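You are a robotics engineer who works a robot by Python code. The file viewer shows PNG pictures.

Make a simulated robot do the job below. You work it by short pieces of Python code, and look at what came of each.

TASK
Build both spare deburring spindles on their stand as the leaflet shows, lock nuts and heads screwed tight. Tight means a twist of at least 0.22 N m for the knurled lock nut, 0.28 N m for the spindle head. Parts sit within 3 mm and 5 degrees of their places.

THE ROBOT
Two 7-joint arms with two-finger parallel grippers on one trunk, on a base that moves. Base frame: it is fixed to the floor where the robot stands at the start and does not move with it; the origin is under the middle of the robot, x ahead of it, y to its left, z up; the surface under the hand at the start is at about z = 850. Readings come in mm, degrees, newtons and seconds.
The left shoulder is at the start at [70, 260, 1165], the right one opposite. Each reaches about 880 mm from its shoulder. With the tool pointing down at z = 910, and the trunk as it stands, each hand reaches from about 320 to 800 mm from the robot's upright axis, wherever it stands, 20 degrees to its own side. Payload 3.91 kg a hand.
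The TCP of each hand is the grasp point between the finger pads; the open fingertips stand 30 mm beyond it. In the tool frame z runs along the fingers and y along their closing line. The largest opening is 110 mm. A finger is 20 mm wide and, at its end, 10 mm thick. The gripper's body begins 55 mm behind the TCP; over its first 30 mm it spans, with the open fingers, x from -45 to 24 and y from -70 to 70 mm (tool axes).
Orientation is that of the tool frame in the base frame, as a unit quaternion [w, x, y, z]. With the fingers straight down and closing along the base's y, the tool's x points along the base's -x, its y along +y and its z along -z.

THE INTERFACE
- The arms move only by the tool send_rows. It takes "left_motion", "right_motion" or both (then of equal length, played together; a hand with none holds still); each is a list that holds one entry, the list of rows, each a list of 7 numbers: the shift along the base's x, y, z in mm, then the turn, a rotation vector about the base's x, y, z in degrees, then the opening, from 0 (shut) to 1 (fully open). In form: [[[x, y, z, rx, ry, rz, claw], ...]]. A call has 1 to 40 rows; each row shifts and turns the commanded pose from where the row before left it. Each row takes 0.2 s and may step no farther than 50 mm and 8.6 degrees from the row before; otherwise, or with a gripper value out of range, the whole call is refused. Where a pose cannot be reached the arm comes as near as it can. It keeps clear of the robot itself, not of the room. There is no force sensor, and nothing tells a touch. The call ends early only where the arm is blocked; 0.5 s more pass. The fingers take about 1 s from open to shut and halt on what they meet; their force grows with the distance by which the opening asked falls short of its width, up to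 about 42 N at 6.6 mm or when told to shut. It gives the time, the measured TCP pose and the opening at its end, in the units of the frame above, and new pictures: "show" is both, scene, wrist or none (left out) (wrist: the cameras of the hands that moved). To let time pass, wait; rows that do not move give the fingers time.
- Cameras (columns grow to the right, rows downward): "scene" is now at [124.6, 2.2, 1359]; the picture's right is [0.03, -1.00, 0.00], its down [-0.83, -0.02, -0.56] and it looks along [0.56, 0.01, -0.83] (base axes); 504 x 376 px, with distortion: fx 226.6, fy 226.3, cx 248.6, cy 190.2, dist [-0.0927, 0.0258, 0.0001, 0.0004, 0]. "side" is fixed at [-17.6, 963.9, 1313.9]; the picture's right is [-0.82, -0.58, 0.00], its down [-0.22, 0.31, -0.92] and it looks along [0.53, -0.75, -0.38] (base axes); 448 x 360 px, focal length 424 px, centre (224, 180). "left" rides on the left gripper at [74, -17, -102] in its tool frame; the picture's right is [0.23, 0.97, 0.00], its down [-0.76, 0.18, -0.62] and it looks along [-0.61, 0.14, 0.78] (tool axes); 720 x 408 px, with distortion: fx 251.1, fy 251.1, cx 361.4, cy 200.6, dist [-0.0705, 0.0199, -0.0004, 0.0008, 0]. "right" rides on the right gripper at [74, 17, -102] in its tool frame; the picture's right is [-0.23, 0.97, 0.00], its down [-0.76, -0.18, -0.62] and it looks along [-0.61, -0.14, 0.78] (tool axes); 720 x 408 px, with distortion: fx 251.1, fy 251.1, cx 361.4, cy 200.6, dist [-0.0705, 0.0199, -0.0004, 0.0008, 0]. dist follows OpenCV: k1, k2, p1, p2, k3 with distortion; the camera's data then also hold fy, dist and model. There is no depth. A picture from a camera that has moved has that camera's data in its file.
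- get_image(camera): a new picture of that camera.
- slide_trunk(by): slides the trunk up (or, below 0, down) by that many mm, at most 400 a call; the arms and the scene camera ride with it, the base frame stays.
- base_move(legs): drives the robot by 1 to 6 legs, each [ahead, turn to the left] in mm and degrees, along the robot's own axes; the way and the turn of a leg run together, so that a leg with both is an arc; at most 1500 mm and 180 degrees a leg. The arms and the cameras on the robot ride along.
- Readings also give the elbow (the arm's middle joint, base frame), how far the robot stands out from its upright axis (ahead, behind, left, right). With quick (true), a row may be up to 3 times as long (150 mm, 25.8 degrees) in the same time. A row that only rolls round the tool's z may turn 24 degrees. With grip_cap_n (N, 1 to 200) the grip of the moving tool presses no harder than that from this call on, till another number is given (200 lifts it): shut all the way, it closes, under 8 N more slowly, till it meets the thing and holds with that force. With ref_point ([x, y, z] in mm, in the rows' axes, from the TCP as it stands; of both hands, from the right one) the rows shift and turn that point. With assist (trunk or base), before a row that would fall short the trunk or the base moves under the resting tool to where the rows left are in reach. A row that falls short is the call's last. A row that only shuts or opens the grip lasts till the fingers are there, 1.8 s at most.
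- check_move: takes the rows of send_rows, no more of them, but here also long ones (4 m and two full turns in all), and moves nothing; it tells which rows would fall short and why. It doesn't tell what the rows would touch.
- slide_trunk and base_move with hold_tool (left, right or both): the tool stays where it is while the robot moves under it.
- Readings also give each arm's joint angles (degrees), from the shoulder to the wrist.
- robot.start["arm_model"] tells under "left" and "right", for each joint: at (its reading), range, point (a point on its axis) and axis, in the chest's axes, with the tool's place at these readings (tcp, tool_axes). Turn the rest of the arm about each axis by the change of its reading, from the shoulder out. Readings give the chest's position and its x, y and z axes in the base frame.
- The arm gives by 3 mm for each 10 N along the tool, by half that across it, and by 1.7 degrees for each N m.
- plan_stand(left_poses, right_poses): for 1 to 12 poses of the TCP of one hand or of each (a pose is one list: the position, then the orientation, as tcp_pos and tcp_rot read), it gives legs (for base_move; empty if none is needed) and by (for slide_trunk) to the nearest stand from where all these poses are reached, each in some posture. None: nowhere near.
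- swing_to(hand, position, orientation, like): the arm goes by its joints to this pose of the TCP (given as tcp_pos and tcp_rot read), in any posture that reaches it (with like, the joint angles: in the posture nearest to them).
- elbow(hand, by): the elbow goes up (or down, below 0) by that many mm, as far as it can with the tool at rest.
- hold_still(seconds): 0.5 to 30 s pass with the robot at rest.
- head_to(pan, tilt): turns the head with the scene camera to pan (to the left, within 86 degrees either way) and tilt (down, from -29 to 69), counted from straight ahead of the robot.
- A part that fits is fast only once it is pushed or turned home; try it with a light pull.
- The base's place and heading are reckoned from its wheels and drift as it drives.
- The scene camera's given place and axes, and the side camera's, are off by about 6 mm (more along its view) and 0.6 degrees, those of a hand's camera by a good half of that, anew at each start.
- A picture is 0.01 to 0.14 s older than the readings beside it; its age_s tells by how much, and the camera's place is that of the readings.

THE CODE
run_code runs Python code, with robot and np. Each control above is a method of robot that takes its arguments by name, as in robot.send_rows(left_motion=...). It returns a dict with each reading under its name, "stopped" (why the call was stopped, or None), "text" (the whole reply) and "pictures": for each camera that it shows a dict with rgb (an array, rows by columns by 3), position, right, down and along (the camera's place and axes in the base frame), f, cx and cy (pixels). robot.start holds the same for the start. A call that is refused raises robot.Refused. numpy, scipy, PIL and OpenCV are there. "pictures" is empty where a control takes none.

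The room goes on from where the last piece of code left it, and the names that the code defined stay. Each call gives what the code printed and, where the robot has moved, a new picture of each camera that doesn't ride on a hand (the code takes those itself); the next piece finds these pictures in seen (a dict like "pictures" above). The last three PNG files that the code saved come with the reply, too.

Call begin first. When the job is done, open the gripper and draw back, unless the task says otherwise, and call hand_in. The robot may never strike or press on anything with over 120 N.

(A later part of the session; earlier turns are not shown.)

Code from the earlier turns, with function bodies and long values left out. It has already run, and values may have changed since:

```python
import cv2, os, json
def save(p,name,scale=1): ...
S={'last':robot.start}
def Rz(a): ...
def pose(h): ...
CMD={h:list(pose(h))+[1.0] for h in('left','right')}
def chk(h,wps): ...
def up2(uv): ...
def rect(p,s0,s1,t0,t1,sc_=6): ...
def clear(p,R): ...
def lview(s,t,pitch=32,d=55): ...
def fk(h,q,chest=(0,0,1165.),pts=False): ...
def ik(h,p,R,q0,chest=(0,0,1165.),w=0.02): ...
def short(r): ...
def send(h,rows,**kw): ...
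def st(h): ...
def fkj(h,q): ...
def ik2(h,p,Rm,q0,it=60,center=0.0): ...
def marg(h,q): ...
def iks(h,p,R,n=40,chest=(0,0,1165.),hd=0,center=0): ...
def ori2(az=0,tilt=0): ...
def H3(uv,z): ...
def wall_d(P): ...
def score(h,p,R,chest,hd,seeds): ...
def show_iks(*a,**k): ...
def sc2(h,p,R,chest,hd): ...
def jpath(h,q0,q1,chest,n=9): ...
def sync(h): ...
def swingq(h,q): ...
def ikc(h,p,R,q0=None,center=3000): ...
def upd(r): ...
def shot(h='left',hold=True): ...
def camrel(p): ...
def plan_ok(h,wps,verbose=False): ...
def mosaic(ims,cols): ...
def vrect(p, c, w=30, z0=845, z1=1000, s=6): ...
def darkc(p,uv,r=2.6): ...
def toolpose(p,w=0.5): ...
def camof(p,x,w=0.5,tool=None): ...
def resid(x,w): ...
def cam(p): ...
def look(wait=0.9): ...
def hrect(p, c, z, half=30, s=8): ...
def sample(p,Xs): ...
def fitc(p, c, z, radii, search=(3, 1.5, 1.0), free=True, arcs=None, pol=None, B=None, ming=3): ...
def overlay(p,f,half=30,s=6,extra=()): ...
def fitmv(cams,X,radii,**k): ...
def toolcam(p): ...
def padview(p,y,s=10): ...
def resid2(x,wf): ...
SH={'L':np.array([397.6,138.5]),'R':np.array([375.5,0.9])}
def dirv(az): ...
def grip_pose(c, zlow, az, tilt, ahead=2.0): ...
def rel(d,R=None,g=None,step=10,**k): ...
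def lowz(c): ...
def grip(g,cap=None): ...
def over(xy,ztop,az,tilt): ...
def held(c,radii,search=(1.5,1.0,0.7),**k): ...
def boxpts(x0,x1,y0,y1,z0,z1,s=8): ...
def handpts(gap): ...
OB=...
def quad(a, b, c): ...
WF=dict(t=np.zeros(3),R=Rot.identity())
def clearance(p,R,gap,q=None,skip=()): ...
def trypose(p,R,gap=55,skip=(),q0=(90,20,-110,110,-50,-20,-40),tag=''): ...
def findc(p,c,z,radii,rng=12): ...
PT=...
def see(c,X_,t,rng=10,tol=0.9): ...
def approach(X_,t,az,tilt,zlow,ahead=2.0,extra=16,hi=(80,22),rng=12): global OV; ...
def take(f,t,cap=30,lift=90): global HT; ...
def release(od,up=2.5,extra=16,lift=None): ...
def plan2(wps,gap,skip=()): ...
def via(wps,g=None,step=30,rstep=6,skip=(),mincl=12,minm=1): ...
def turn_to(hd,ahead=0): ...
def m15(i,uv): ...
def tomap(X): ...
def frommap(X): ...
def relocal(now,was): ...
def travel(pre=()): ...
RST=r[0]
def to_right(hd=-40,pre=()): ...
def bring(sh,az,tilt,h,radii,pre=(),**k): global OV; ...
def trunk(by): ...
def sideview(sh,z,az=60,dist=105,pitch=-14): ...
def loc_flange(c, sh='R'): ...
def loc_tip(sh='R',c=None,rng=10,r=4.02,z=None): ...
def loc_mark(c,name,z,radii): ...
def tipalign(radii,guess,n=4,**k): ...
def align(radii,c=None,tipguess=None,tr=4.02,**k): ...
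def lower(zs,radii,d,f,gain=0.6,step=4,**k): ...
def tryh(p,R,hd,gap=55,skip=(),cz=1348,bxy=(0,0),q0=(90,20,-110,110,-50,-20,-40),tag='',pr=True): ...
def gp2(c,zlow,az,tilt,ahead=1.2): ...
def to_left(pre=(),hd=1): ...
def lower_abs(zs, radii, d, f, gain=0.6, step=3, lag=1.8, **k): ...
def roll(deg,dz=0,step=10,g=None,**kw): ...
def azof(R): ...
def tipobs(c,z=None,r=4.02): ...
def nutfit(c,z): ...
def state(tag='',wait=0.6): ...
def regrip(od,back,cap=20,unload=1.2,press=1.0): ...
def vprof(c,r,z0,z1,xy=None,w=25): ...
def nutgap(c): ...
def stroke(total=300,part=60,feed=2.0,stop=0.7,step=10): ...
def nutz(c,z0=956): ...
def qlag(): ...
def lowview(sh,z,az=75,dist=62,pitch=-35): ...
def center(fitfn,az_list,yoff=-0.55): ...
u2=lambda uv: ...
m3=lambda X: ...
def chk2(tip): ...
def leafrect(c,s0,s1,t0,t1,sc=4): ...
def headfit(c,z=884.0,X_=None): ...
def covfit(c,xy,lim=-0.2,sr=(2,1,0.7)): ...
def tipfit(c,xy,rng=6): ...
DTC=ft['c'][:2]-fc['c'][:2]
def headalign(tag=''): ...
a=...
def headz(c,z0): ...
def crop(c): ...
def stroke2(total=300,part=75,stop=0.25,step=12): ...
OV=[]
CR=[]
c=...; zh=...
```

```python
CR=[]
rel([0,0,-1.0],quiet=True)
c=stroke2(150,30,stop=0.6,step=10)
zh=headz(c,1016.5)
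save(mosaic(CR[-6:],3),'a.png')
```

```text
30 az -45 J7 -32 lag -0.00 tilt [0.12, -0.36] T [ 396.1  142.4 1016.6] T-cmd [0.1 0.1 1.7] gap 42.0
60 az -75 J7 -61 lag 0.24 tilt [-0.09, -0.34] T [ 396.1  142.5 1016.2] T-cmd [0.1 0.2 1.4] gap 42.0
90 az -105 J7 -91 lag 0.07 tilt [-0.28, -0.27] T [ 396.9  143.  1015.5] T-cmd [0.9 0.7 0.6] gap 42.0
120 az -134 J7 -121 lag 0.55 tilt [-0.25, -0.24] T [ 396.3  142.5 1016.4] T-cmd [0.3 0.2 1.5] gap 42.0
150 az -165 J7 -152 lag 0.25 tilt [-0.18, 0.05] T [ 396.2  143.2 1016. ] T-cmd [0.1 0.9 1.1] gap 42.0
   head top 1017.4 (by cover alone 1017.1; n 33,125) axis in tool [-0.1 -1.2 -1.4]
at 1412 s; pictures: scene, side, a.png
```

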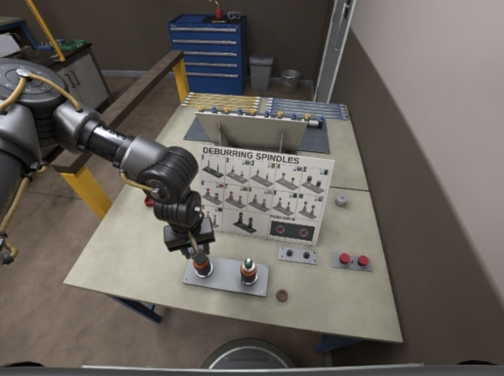

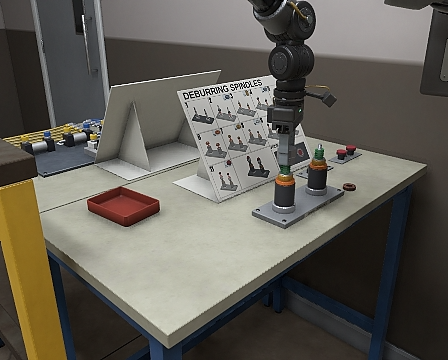

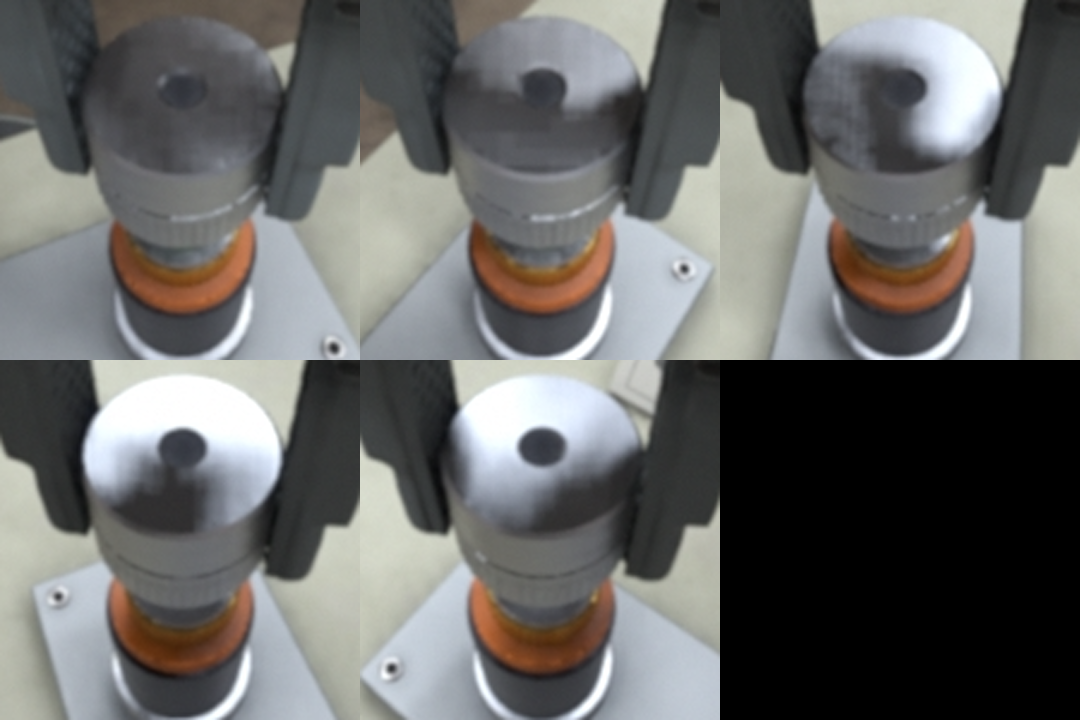

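```python
CR=[];OV=[]
c0=regrip(43,300,cap=22,unload=1.2,press=1.5);zh=headz(c0,1016.5)
c=state('gripped')
c=stroke2(180,20,stop=0.75,step=10)
save(mosaic(CR[-9:],3),'a.png')
```

```text
gap 55.3
open az 135 J7 147 lag -0.21 tilt [-0.29, 0.31] T [ 395.4  141.2 1016.2] T-cmd [-0.7 -1.1  0.1] gap 55.3
gap 47.2
gap 42.3
   head top 1016.7 (by cover alone 1017.7; n 28,119) axis in tool [-0.8  0.5 -0.5]
gripped az 135 J7 147 lag -0.10 tilt [-0.37, 0.27] T [ 395.7  142.4 1015.4] T-cmd [-0.4  0.2  0.8] gap 42.3
20 az 115 J7 128 lag 0.39 tilt [0.06, 0.11] T [ 395.6  142.5 1015.3] T-cmd [-0.4  0.2  0.7] gap 42.2
40 az 95 J7 108 lag 0.35 tilt [0.2, 0.17] T [ 395.9  142.2 1016. ] T-cmd [-0.1 -0.1  1.5] gap 42.5
60 az 76 J7 88 lag 0.58 tilt [0.44, 0.57] T [ 395.5  141.8 1015.7] T-cmd [-0.5 -0.4  1.1] gap 42.1
80 az 56 J7 69 lag 0.60 tilt [0.42, -0.01] T [ 395.   141.9 1015.6] T-cmd [-1.  -0.3  1.1] gap 42.4
100 az 36 J7 49 lag 0.76 tilt [0.19, -0.14] T [ 395.2  141.2 1014. ] T-cmd [-0.8 -1.1 -0.6] gap 42.1
bottomed?
at 1427 s; pictures: scene, side, a.png
```

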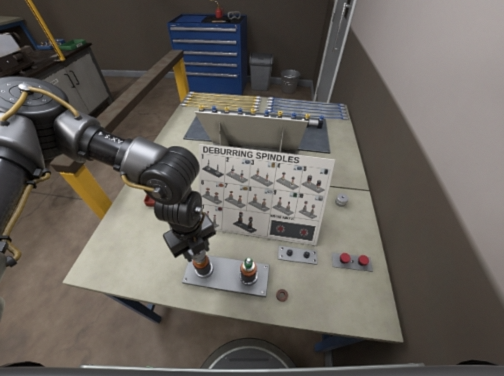

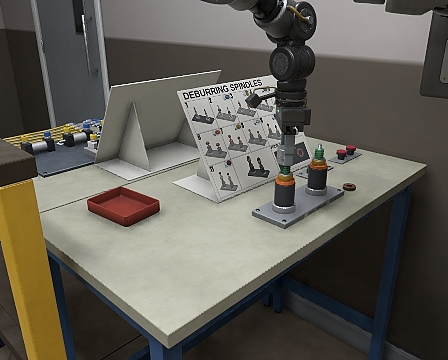

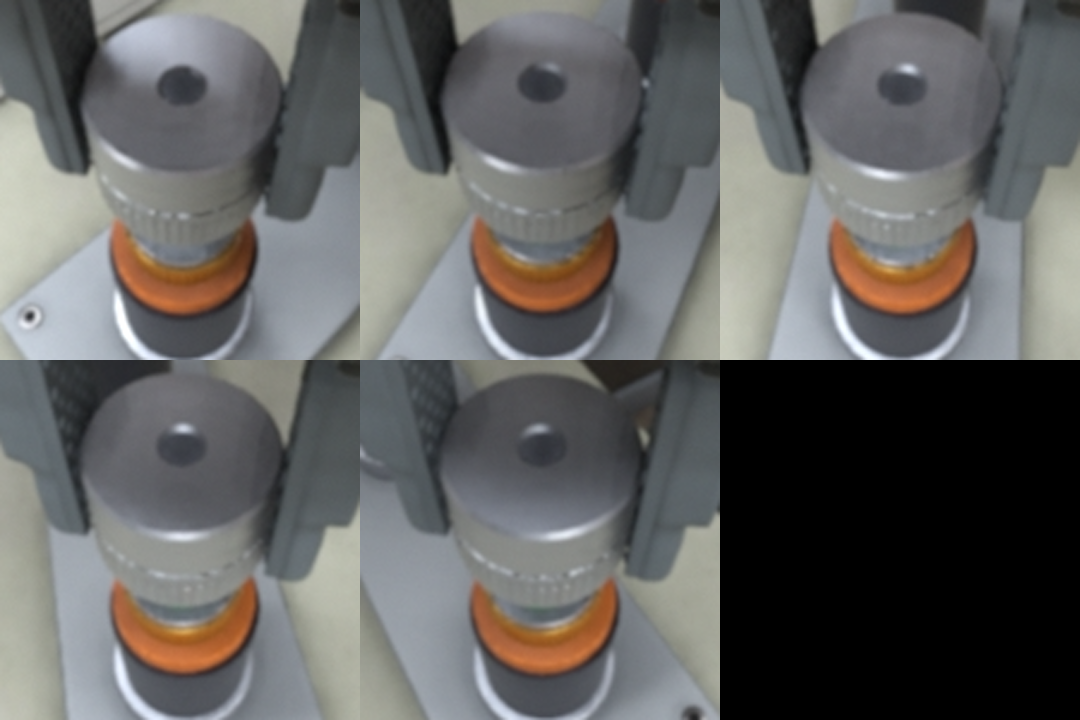

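```python
roll(1.0)
c0=regrip(43,60,cap=200,unload=0.5,press=0.5);zh=headz(c0,1016.5)
c=state('gripped');l0=c['lag']
for i in range(12):
    roll(-3,step=3);l=qlag();print(3*(i+1),'lag %.2f'%(l-l0),'gap',S['last']['left_finger_gap'])
    if l-l0>1.3: break
c=state('end')
```

```text
gap 55.3
open az 96 J7 108 lag 0.10 tilt [-0.06, 0.66] T [ 394.6  141.5 1015.5] T-cmd [-1.4 -0.8  0.4] gap 55.3
gap 47.1
gap 42.1
   head top 1014.5 (by cover alone 1015.7; n 30,55) axis in tool [-0.3  1.   1. ]
gripped az 96 J7 109 lag 0.17 tilt [0.0, 0.3] T [ 396.   142.  1015.7] T-cmd [ 0.  -0.3  1.2] gap 42.1
3 lag 1.45 gap 42.4
end az 94 J7 107 lag 1.47 tilt [0.3, 0.1] T [ 395.9  141.9 1014.8] T-cmd [-0.1 -0.3  0.2] gap 42.4
at 1434 s; pictures: scene, side
```

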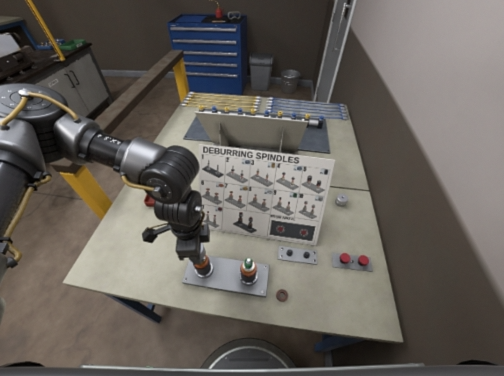

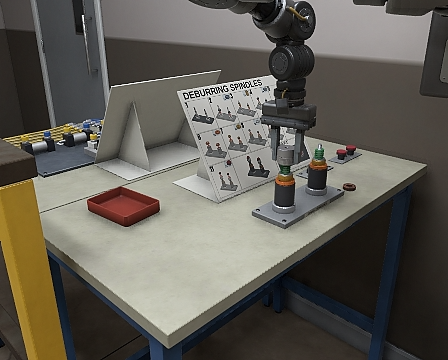

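```python
roll(1.2);grip(60/110);CMD['left'][0]=pose('left')[0].copy()
rel([0,0,40],step=8,quiet=True);rel([0,0,35],step=20,quiet=True)
OB['hdL']=[*SH['L'],22,1017]
pl_,Rl=lowview('L',1000,az=60,dist=62,pitch=-42)
trypose(pl_,Rl,110)
via([(np.array([pl_[0],pl_[1],1095.]),ori2(60,-10)),(pl_+[0,0,60],Rl),(pl_,Rl)],g=1.0)
c=look();save(c,'a.png',2);LV=c
save(np.hstack([vrect(c,frommap(SH['L']),35,930,1025,8),vrect(c,frommap(SH['R']),35,930,1025,8)]),'b.png');print(c['position'])
```

```text
gap 60.4
 [ 427.  195. 1000.] marg 32 [  80   45 -103  102  -52   26   29] [(43, 'hdL'), (53, 'sgL'), (55, 'ntL')]
path 15.8 (43, 'hdL')
left t 1441.7 p [ 427.2  195.2 1000.6] err [ 0.6 -0.2  0.6] [ 0.6  0.2 -0.8] gap 109.8 J [  84   43 -111  102  -47   28   30] elb [ 357  503 1311] cz 1352.6
[ 473.5  309.4 1029. ]
at 1443 s; pictures: scene, side, a.png, b.png
```

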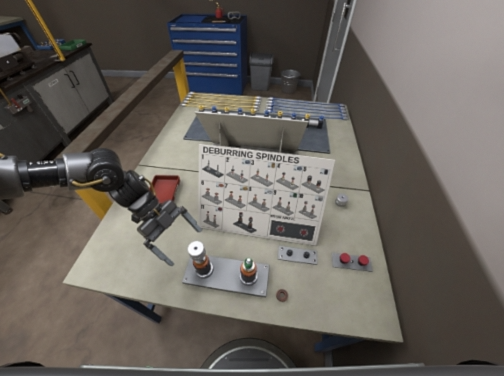

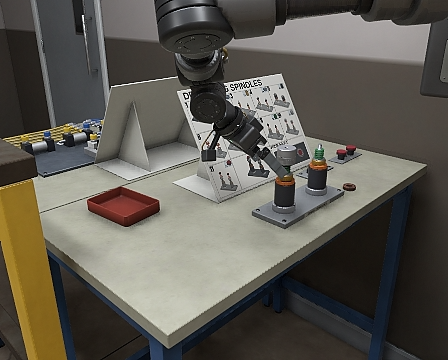

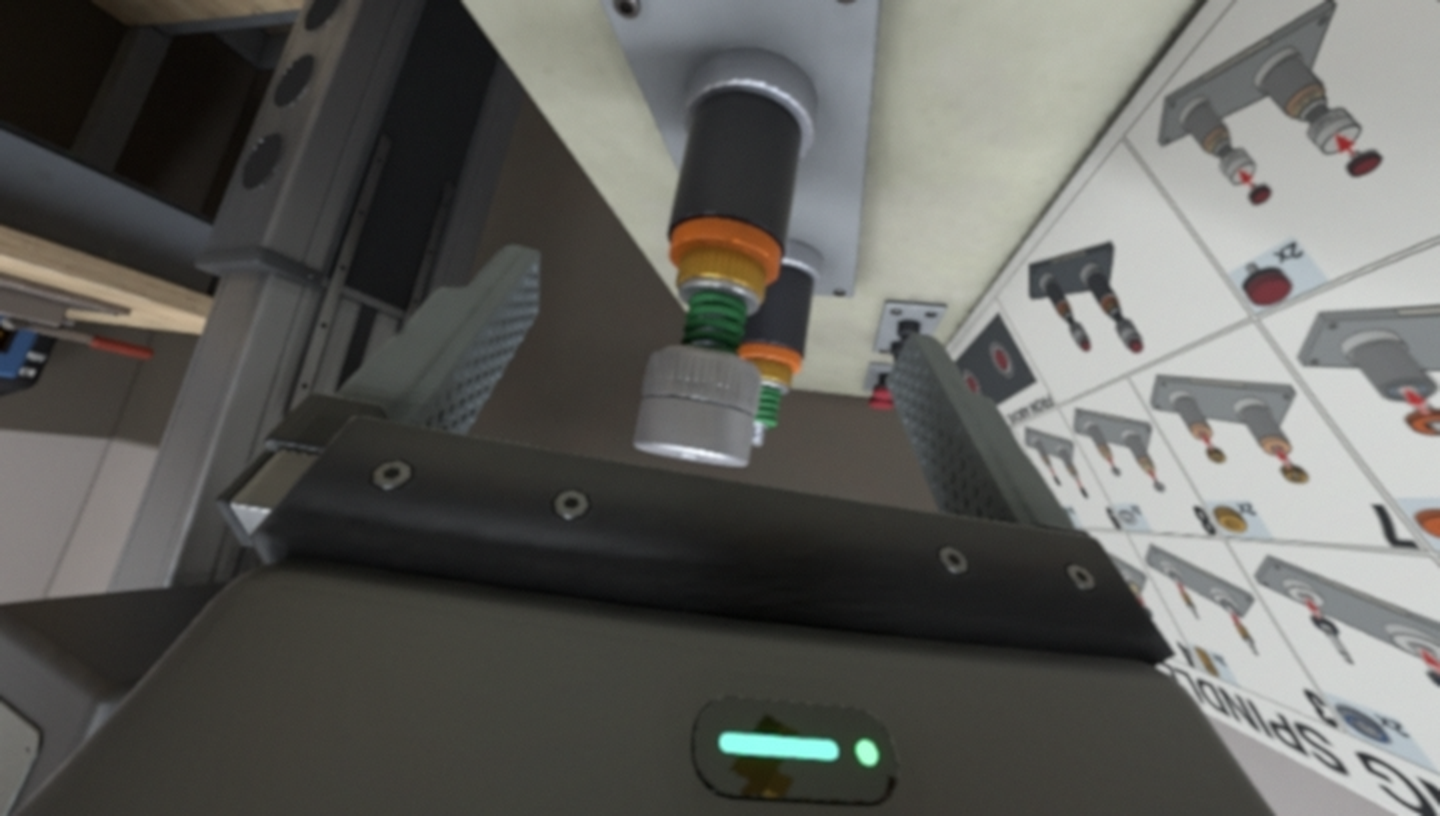

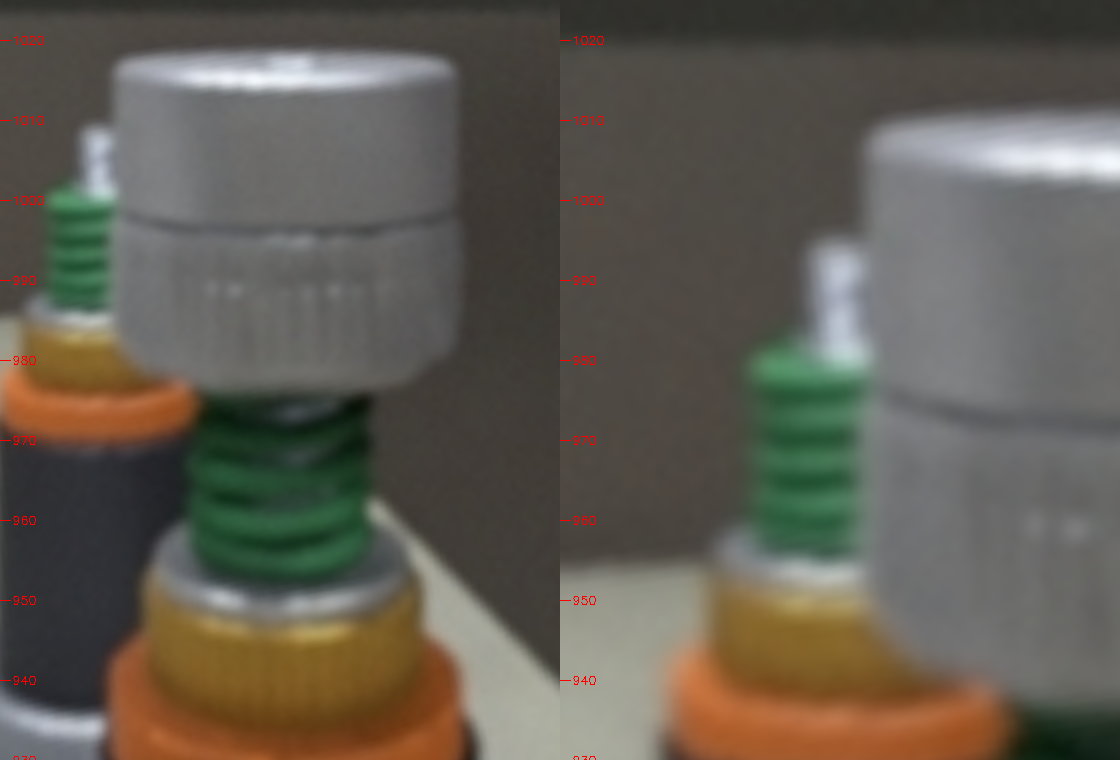

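```python
via([(pl_+[0,10,100],Rl),(np.array([430,150,1120.]),ori2(0,0)),(np.array([420,80,1125.]),ori2(-40,10))],g=60/110)
xb=np.array(OB['headB'][:2])
for hd in(-40,-48,-55):
  for cz in(1350,1270):
    for az in(-10,-100,80):
        tryh(np.r_[xb,886],ori2(az,0),hd,56,skip=('headB',),cz=cz,q0=(70,20,-110,50,-50,0,az-hd-50),tag='cz %d az %d'%(cz,az))
    tryh(np.r_[xb,1060],ori2(-10,0),hd,56,skip=('headB',),cz=cz,q0=(70,20,-110,50,-50,0,-20),tag='   up')
```

```text
path 17.0 (43, 'hdL')
left t 1448.5 p [ 422.2   78.6 1123.9] err [ 2.2 -1.4 -1.1] [ 0.5 -0.5  0.1] gap 59.6 J [ 110   13 -109  127  -64   -2  -18] elb [ 423  322 1476] cz 1353.4
cz 1350 az -10 [ 666. -369.  886.] hd -40 -58 [  72  -10 -147    8  -42   46   -6] [(24, 'leaf'), (69, 'wall'), (91, 'table')]
cz 1350 az -100 [ 666. -369.  886.] hd -40 -58 [  72  -10 -147    8  -42   46  -96] [(24, 'leaf'), (27, 'wall'), (91, 'table')]
cz 1350 az 80 [ 666. -369.  886.] hd -40 -58 [  72  -10 -147    8  -42   46   84] [(24, 'leaf'), (77, 'wall'), (87, 'br1')]
   up [ 666. -369. 1060.] hd -40 -36 [  97   -5 -147   36  -44   48    3] [(39, 'leaf'), (69, 'wall'), (150, 'br1')]
cz 1270 az -10 [ 666. -369.  886.] hd -40 -44 [  80  -11 -147   10  -50   51  -10] [(27, 'leaf'), (69, 'wall'), (91, 'table')]
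cz 1270 az -100 [ 666. -369.  886.] hd -40 -44 [  80  -11 -147   10  -50   51 -100] [(27, 'leaf'), (27, 'wall'), (91, 'table')]
cz 1270 az 80 [ 666. -369.  886.] hd -40 -44 [  80  -11 -147   10  -50   51   80] [(27, 'leaf'), (77, 'wall'), (87, 'br1')]
   up [ 666. -369. 1060.] hd -40 -37 [ 105   -5 -147   38  -48   54    1] [(39, 'leaf'), (69, 'wall'), (150, 'br1')]
cz 1350 az -10 [ 666. -369.  886.] hd -48 -33 [  73   -3 -147    9  -44   48   -7] [(29, 'leaf'), (69, 'wall'), (91, 'table')]
cz 1350 az -100 [ 666. -369.  886.] hd -48 -33 [  73   -3 -147    9  -44   48  -97] [(27, 'wall'), (29, 'leaf'), (91, 'table')]
cz 1350 az 80 [ 666. -369.  886.] hd -48 -33 [  73   -3 -147    9  -44   48   83] [(29, 'leaf'), (77, 'wall'), (87, 'br1')]
   up [ 666. -369. 1060.] hd -48 -5 [  92   -1 -147   23  -61   52  -15] [(39, 'leaf'), (69, 'wall'), (150, 'br1')]
cz 1270 az -10 [ 666. -369.  886.] hd -48 -19 [  81   -2 -147   15  -53   50  -11] [(28, 'leaf'), (69, 'wall'), (91, 'table')]
cz 1270 az -100 [ 666. -369.  886.] hd -48 -19 [  82   -2 -147   15  -53   50 -101] [(27, 'wall'), (28, 'leaf'), (91, 'table')]
cz 1270 az 80 [ 666. -369.  886.] hd -48 -19 [  81   -2 -147   15  -53   50   79] [(28, 'leaf'), (77, 'wall'), (87, 'br1')]
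   up [ 666. -369. 1060.] hd -48 -7 [ 104    2 -147   36  -60   53  -10] [(39, 'leaf'), (69, 'wall'), (150, 'br1')]
cz 1350 az -10 [ 666. -369.  886.] hd -55 -7 [  74    6 -147   14  -45   47   -7] [(29, 'leaf'), (69, 'wall'), (91, 'table')]
cz 1350 az -100 [ 666. -369.  886.] hd -55 -7 [  74    6 -147   14  -45   47  -97] [(27, 'wall'), (29, 'leaf'), (91, 'table')]
cz 1350 az 80 [ 666. -369.  886.] hd -55 -7 [  74    6 -147   14  -45   47   83] [(29, 'leaf'), (77, 'wall'), (87, 'br1')]
   up [ 666. -369. 1060.] hd -55 12 [  95   15 -125   37  -72   30  -20] [(39, 'leaf'), (68, 'wall'), (150, 'br1')]
cz 1270 az -10 [ 666. -369.  886.] hd -55 8 [  87   12 -139   34  -54   37   -9] [(24, 'leaf'), (69, 'wall'), (91, 'table')]
cz 1270 az -100 [ 666. -369.  886.] hd -55 7 [  88   12 -140   35  -53   37  -98] [(24, 'leaf'), (27, 'wall'), (91, 'table')]
cz 1270 az 80 [ 666. -369.  886.] hd -55 9 [  87   12 -138   34  -55   36   80] [(24, 'leaf'), (73, 'wall'), (87, 'br1')]
   up [ 666. -369. 1060.] hd -55 7 [ 103   15 -129   39  -77   35  -22] [(39, 'leaf'), (65, 'wall'), (150, 'br1')]
at 1449 s; pictures: scene, side
```

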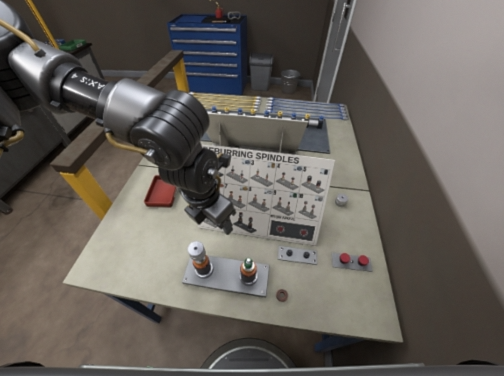

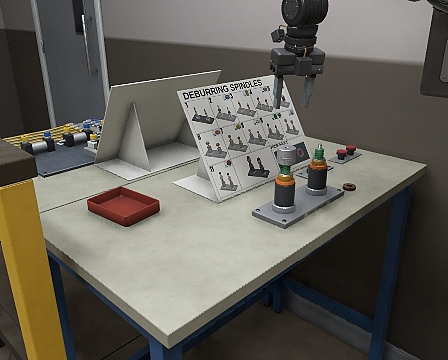

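```python
for hd in(-62,-70,-78):
  for cz in(1350,1400):
    tryh(np.r_[xb,886],ori2(-10,0),hd,56,skip=('headB',),cz=cz,q0=(70,30,-110,50,-50,0,-10-hd-70),tag='cz %d'%(cz))
    tryh(np.r_[xb,1000],ori2(-10,0),hd,56,skip=('headB',),cz=cz,q0=(70,30,-110,50,-50,0,-20),tag='   up')
    tryh(np.array([500,-330,1100.]),ori2(-30,10),hd,56,skip=('headB',),cz=cz,q0=(70,30,-110,50,-50,0,-20),tag='   mid')
```

```text
cz 1350 [ 666. -369.  886.] hd -62 23 [  77   22 -124   31  -57   25  -18] [(31, 'leaf'), (69, 'wall'), (91, 'table')]
   up [ 666. -369. 1000.] hd -62 14 [  89   31 -115   50  -70   16  -16] [(37, 'leaf'), (69, 'wall'), (127, 'br1')]
   mid [ 500. -330. 1100.] hd -62 8 [ 106   36 -113  110  -76   -2   14] [(79, 'wall'), (88, 'leaf'), (164, 'br1')]
cz 1400 [ 666. -369.  886.] hd -62 0 [  72   17 -147   26  -35   39    2] [(31, 'leaf'), (69, 'wall'), (91, 'table')]
   up [ 666. -369. 1000.] hd -62 19 [  84   28 -117   44  -65   17  -17] [(37, 'leaf'), (69, 'wall'), (127, 'br1')]
   mid [ 500. -330. 1100.] hd -62 11 [  99   36 -114  107  -73   -8   12] [(79, 'wall'), (88, 'leaf'), (164, 'br1')]
cz 1350 [ 666. -369.  886.] hd -70 25 [  76   40 -112   49  -59   11  -16] [(29, 'leaf'), (69, 'wall'), (91, 'table')]
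   up [ 666. -369. 1000.] hd -70 14 [  90   47 -112   64  -70    9  -12] [(37, 'leaf'), (69, 'wall'), (127, 'br1')]
   mid [ 500. -330. 1100.] hd -70 4 [ 106   49 -112  118  -80   -5   18] [(79, 'wall'), (88, 'leaf'), (164, 'br1')]
cz 1400 [ 666. -369.  886.] hd -70 30 [  69   34 -113   37  -54   16  -19] [(37, 'leaf'), (69, 'wall'), (91, 'table')]
   up [ 666. -369. 1000.] hd -70 19 [  84   45 -112   59  -65    9  -13] [(37, 'leaf'), (69, 'wall'), (127, 'br1')]
   mid [ 500. -330. 1100.] hd -70 7 [  99   49 -112  116  -77  -11   16] [(79, 'wall'), (88, 'leaf'), (164, 'br1')]
cz 1350 [ 666. -369.  886.] hd -78 26 [  73   55 -108   61  -58    6  -13] [(32, 'leaf'), (69, 'wall'), (91, 'table')]
   up [ 666. -369. 1000.] hd -78 12 [  89   62 -107   73  -72    5  -10] [(37, 'leaf'), (69, 'wall'), (127, 'br1')]
   mid [ 500. -330. 1100.] hd -78 0 [ 107   61 -111  126  -84   -6   21] [(79, 'wall'), (88, 'leaf'), (164, 'br1')]
cz 1400 [ 666. -369.  886.] hd -78 31 [  66   50 -106   51  -53    8  -16] [(39, 'leaf'), (69, 'wall'), (91, 'table')]
   up [ 666. -369. 1000.] hd -78 19 [  82   60 -109   69  -65    5  -11] [(37, 'leaf'), (69, 'wall'), (127, 'br1')]
   mid [ 500. -330. 1100.] hd -78 3 [  96   62 -108  123  -81  -13   19] [(79, 'wall'), (88, 'leaf'), (164, 'br1')]
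at 1449 s; pictures: none, as the robot has not moved
```

```python
CMD['left'][0]=pose('left')[0].copy()
via([(np.array([420,290,1120.]),ori2(-35,18))])
turn_to(-68);CMD['left'][0]=pose('left')[0].copy()
WF['R']=Rz(-2.1)*WF['R'];WF['t']=np.zeros(3)
c=look();save(c,'a.png',2)
```

```text
path 5.4 (73, 'hdL')
left t 1450.6 p [ 418.3  292.4 1119.4] err [-1.7  2.4 -0.6] [ 0.2 -0.4  0.1] gap 59.6 J [ 113   55 -116  139  -63  -10  -45] elb [ 292  556 1432] cz 1352.1
base [2.5 0.5 0.3] -> [  1.6   0.  -66.9] None [] [483.0, 284.0, 629.0, 324.0]
left t 1455.5 p [ 431.5 -276.9 1121.3] err [ 1.2 -4.2  1.3] [-0.1 -0.5 -0.1] gap 59.6 J [ 113   55 -116  139  -64  -10  -45] elb [ 628  -63 1432] cz 1352.4
at 1456 s; pictures: scene, side, a.png
```

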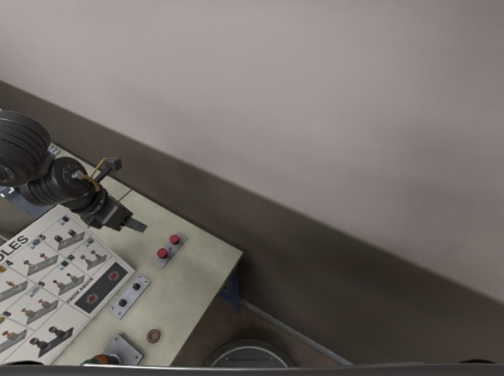

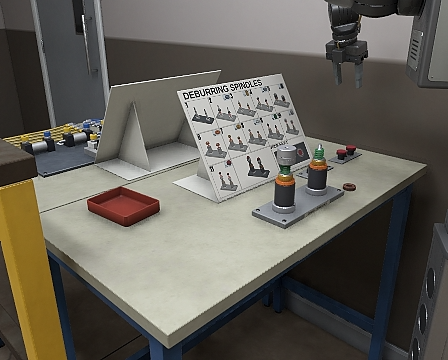

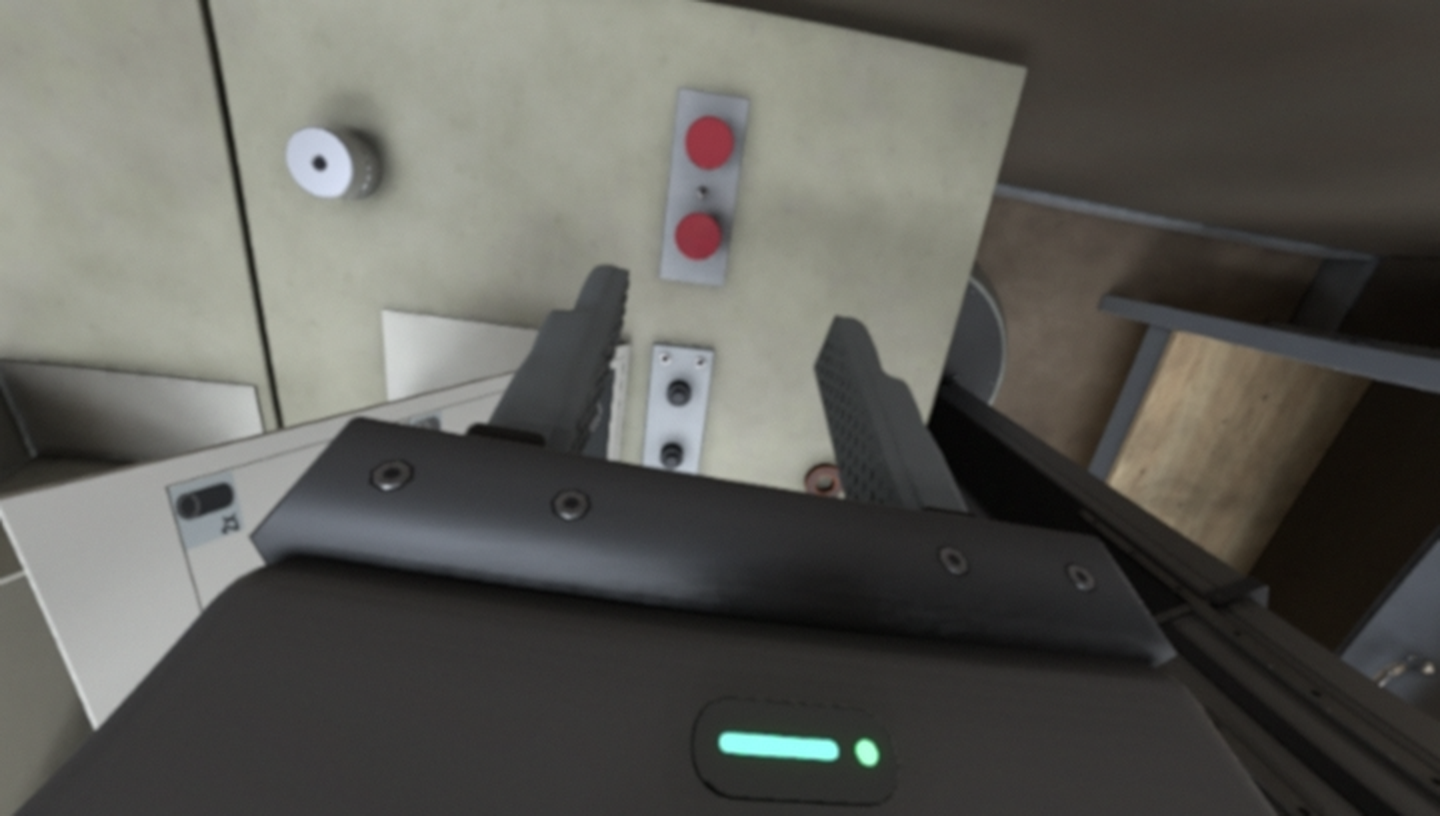

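```python
loc_mark(c,'st1',877.7,[RST]);SV1=c
for n,z,r in(('st2',877.7,[RST]),('headB',884.5,[20.7])):
    X1,s_=findc(c,frommap(OB[n]),z,r,14);print(n,tomap(X1),OB[n][:2],s_)
xy=frommap(OB['headB']);print(xy)
via([(np.array([520,-325,1100.]),ori2(-50,10)),(np.array([xy[0],xy[1],1060.]),ori2(-10,0)),(np.array([xy[0],xy[1],970.]),ori2(-10,0))],g=60/110,step=20)
c=look();save(c,'a.png',2)
```

```text
st1 [ 435.1 -300.4  877.7] 0.64 39
frame -1.70 deg [ 0.1 -0.1  0. ]
st2 [ 416.6 -372. ] [np.float64(416.7012585167847), np.float64(-372.8703083383197)] 0.7029538
headB [ 668.  -368.2] [np.float64(666.4150458643205), np.float64(-368.7309497888574)] 0.7922119
[ 676.9 -348.7]
path 9.5 (27, 'leaf')
left t 1461.6 p [ 675.  -346.5  969.9] err [-1.9  2.2 -0.1] [ 0.7 -0.1 -0.3] gap 59.6 J [  90   42 -122   62  -62   14  -10] elb [ 601 -150 1333] cz 1354.2
at 1463 s; pictures: scene, side, a.png
```

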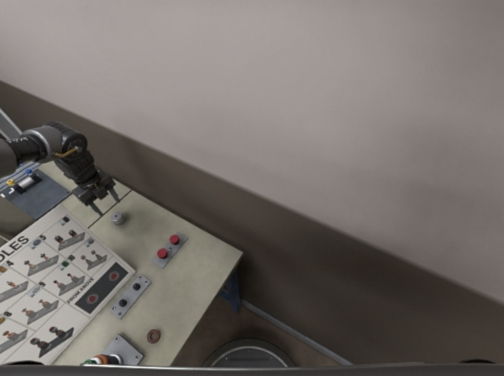

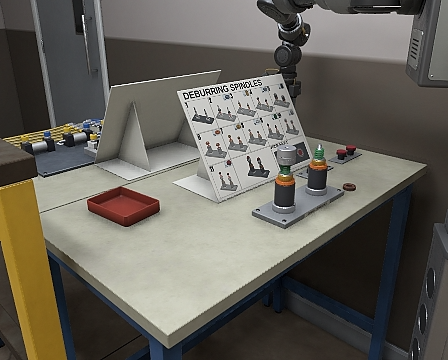

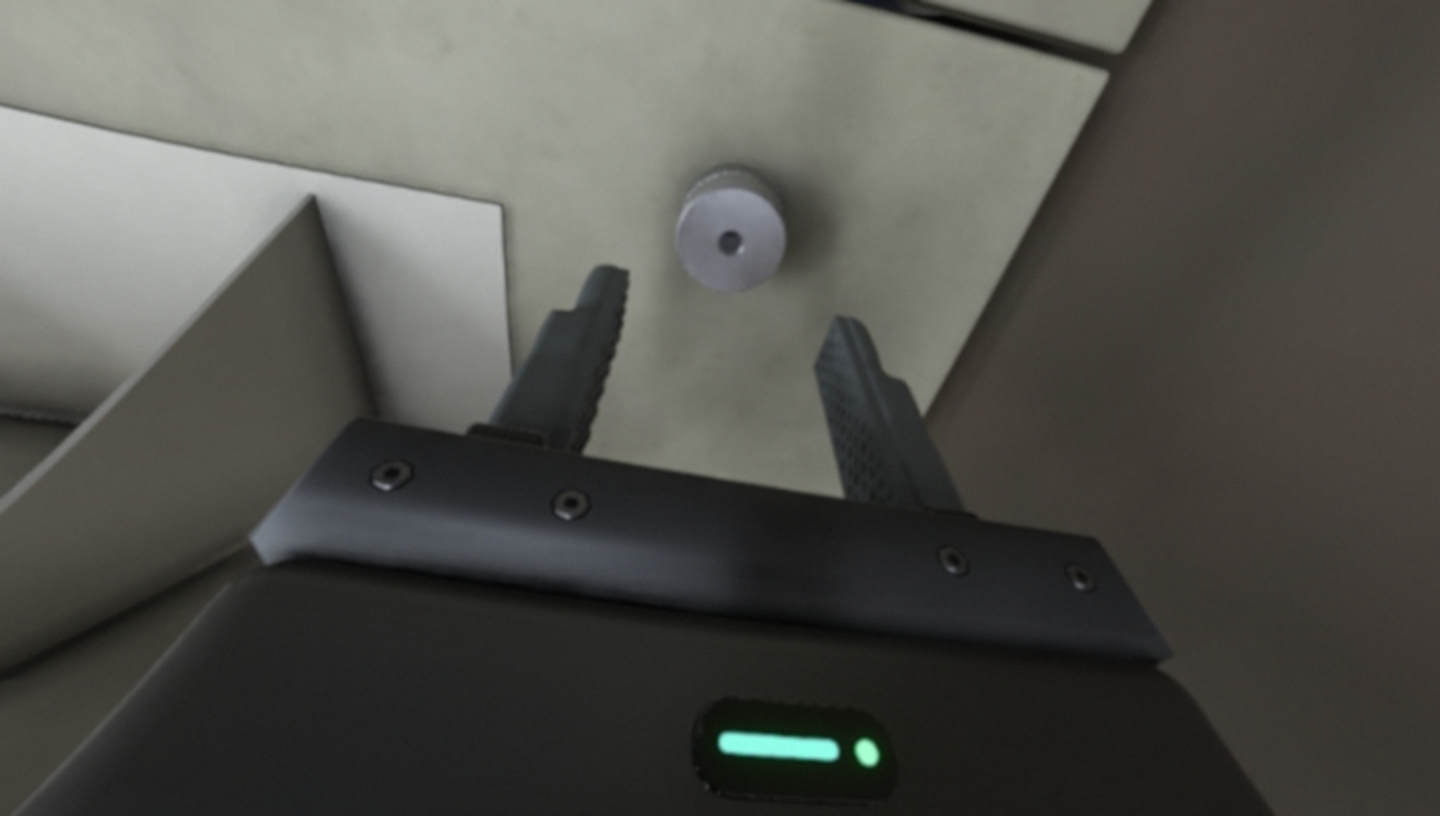

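```python
print(clearance(np.r_[xy,886],ori2(-10,0),60,ikc('left',np.r_[xy,886],ori2(-10,0))[0],('headB',)))
PT['head']['pol']=None
f,c=approach(xy,PT['head'],-10,0,856,extra=18,hi=(80,38),rng=10)
print('tilt',(c['R']*ori2(-10,0).inv()).as_rotvec(degrees=True),c['J'])
print([ (a,clearance(CMD['left'][0],ori2(a,0),56,np.array(c['J']),('headB',))) for a in(-10,20,50,80)])
save(np.hstack(OV[-3:]),'a.png');save(c,'b.png',2)
```

```text
[(28, 'leaf'), (74, 'wall'), (91, 'table')]
  seen [ 678.7 -348.3  884. ] score 0.64 d [ 9.8 41.1] n 88 T-cmd [-1.2  0.2 -0.8]
  seen [ 677.7 -347.4  884. ] score 0.45 d [10.2 41. ] n 102 T-cmd [-1.7  0.9 -1.4]
  seen [ 678.1 -347.   884. ] score 0.37 d [10.4 40.8] n 117 T-cmd [-1.7  1.6 -0.7]
  to go [ 0.4 -0.3 -0.7]
tilt [ 0.6 -0.  -0.4] [78.7, 36.9, -122.1, 49.1, -53.9, 16.8, -13.0]
[(-10, [(32, 'leaf'), (75, 'wall'), (92, 'table')]), (20, [(32, 'leaf'), (62, 'wall'), (92, 'table')]), (50, [(32, 'leaf'), (69, 'wall'), (92, 'table')]), (80, [(32, 'leaf'), (82, 'wall'), (83, 'br1')])]
at 1469 s; pictures: scene, side, a.png, b.png
```

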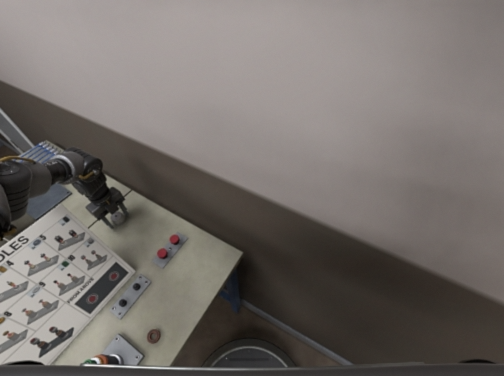

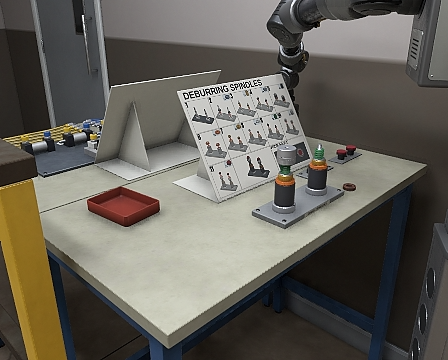

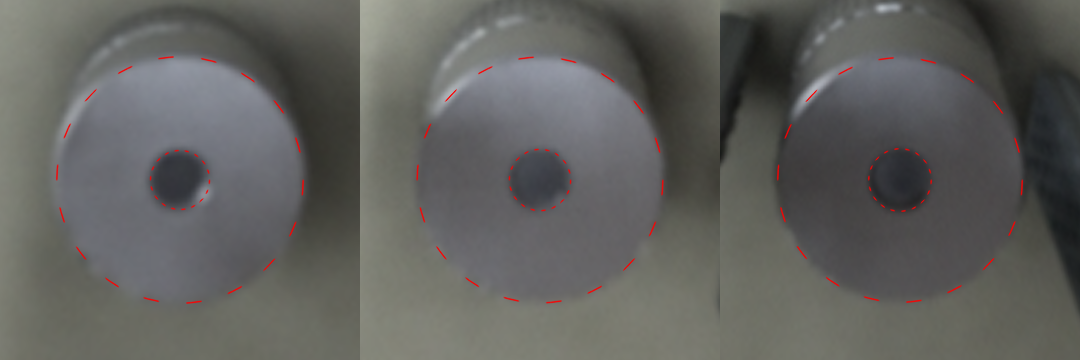

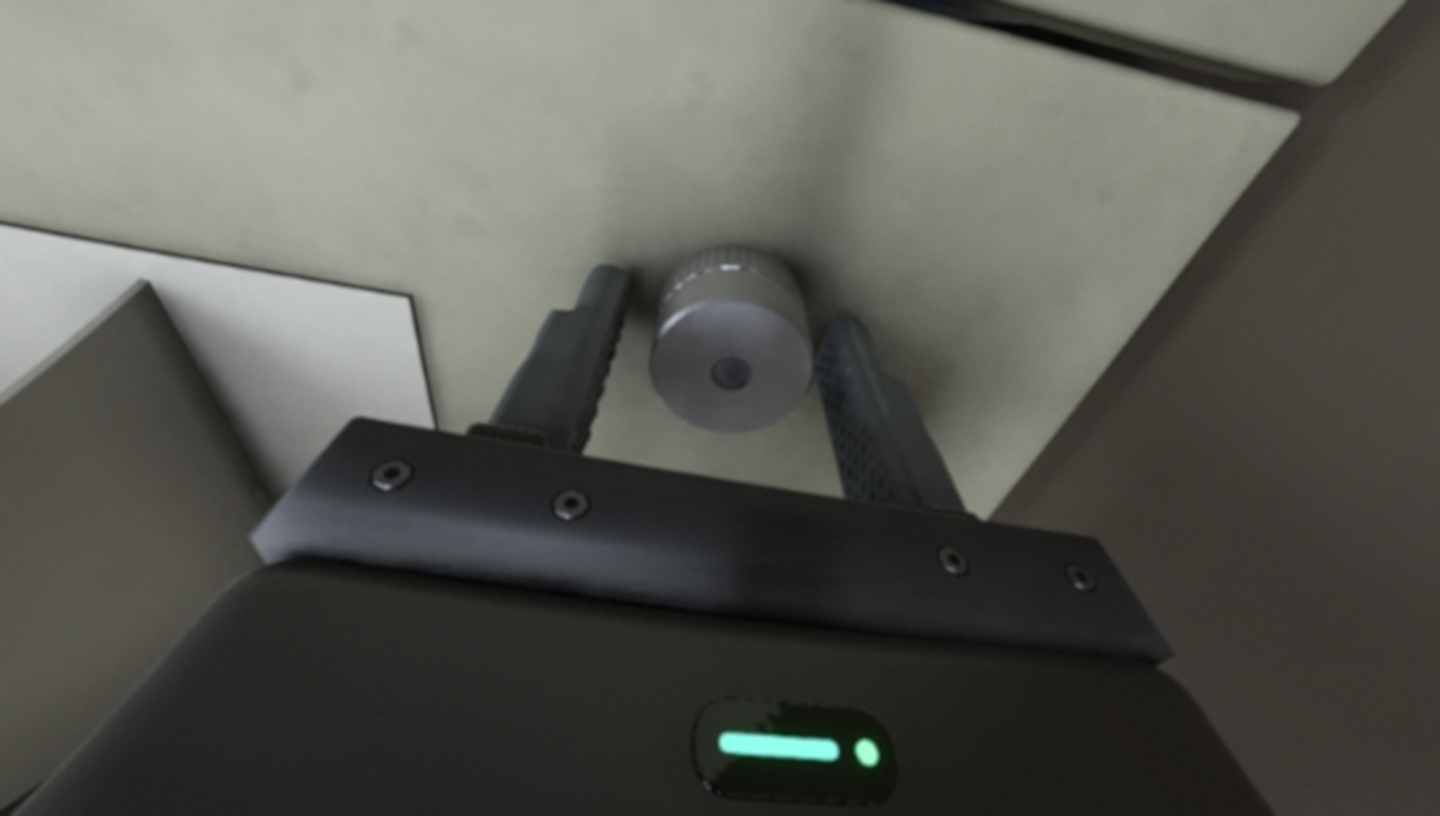

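```python
OV=[]
grip(47/110);grip(0,10);c=look(0.5);f=headfit(c)
grip(54/110);roll(90,step=15);c=look();f=headfit(c)
grip(47/110);grip(0,10);c=look(0.5);f=headfit(c)
grip(54/110);roll(-90,step=15);c=look();f=headfit(c)
grip(47/110);grip(0,25);c=look(0.5);f=headfit(c);HT=f['h'].copy();RH=c['R'];print('tool tilt',(c['R']*ori2(-10,0).inv()).as_rotvec(degrees=True))
rel([0,0,15],step=5,quiet=True);rel([0,0,75],step=20,quiet=True);del OB['headB']
c=look();f=headfit(c,c['T'][2]-HT[2])
save(mosaic(OV,3),'a.png')
```

```text
gap 46.7
gap 42.6
   head [ 678.1 -347.1  884. ] d [10.4 40.8] n 129 in tool [0.46, -0.45, 2.46] gap 42.5
gap 53.5
   head [ 678.4 -346.9  884. ] d [ 8.2 42.2] n 100 in tool [-0.1, 0.59, 3.16] gap 53.5
gap 47.6
gap 42.9
   head [ 678.9 -347.6  884. ] d [ 8.3 42.3] n 88 in tool [-0.75, -0.47, 4.26] gap 42.9
gap 54.3
   head [ 678.  -346.6  884. ] d [10.4 40.7] n 119 in tool [-0.12, 0.23, 3.09] gap 54.3
gap 48.7
gap 42.6
   head [ 677.2 -347.1  884. ] d [10.5 40.8] n 133 in tool [-0.46, -0.42, 3.24] gap 42.3
tool tilt [ 0.4  0.2 -0.1]
   head [ 677.2 -347.   973.7] d [10.  40.8] n 125 in tool [-0.65, -0.44, 3.25] gap 42.3
at 1487 s; pictures: scene, side, a.png
```

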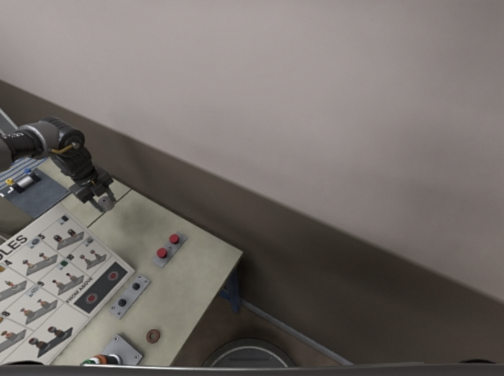

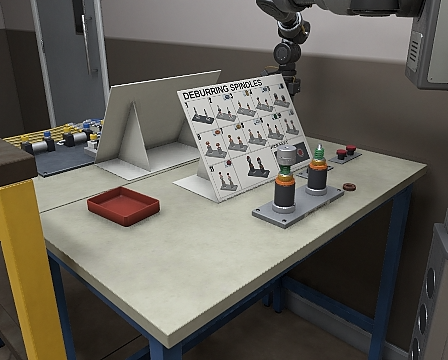

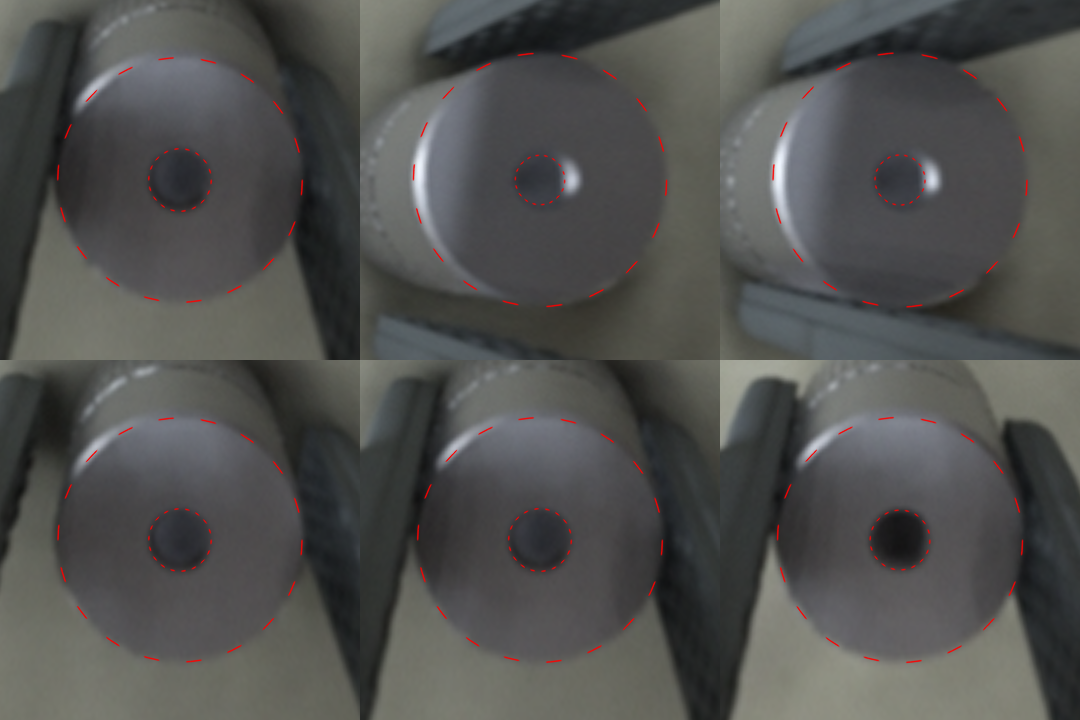

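```python
HT=np.array([-0.55,-0.45,3.25]);HB=HT+RH.inv().apply([0,0,-34.])*[1,0.5,1];print(HB)
p0=CMD['left'][0].copy()
via([(np.array([p0[0],p0[1],1060.]),ori2(-10,0)),(np.array([520,-325,1100.]),ori2(-50,10)),(np.array([432,-277,1120.]),ori2(-100,18))],step=20)
turn_to(1.5);CMD['left'][0]=pose('left')[0].copy();WF['R']=Rz(-0.45);WF['t']=np.zeros(3)
xy=frommap(SH['R'])
via([(np.array([410,130,1115.]),ori2(-20,8)),(np.array([xy[0]-20,xy[1],1100.]),ori2(0,0)),(np.array([*(xy-dirv(0)[:2]*38),1050.]),ori2(0,0))],step=25,mincl=10)
c=look();save(c,'b.png',2)
```

```text
[-0.4 -0.3 37.2]
path 5.4 (26, 'leaf')
left t 1492.1 p [ 430.8 -274.7 1120.5] err [-1.2  2.3  0.5] [-0.2 -0.6 -0. ] gap 42.3 J [ 112   54 -116  139  -64  -11  -42] elb [ 629  -63 1436] cz 1352.2
base [  1.6   0.  -66.9] -> [-0.6 -0.4 -0.7] None [] [482.0, 284.0, 627.0, 323.0]
left t 1496.6 p [ 424.3  284.6 1119.7] err [-2.2  3.  -0.3] [ 0.5 -0.4  0.6] gap 42.3 J [ 112   54 -115  139  -64  -11  -41] elb [ 307  547 1432] cz 1352.7
path 4.8 (37, 'shR')
left t 1500.4 p [ 337.1    5.1 1049.1] err [-0.4  1.3 -0.9] [ 0.3 -0.2  0.5] gap 42.3 J [ 101   -6 -111  122  -66   -2   37] elb [ 442  187 1414] cz 1352.8
at 1501 s; pictures: scene, side, b.png
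```

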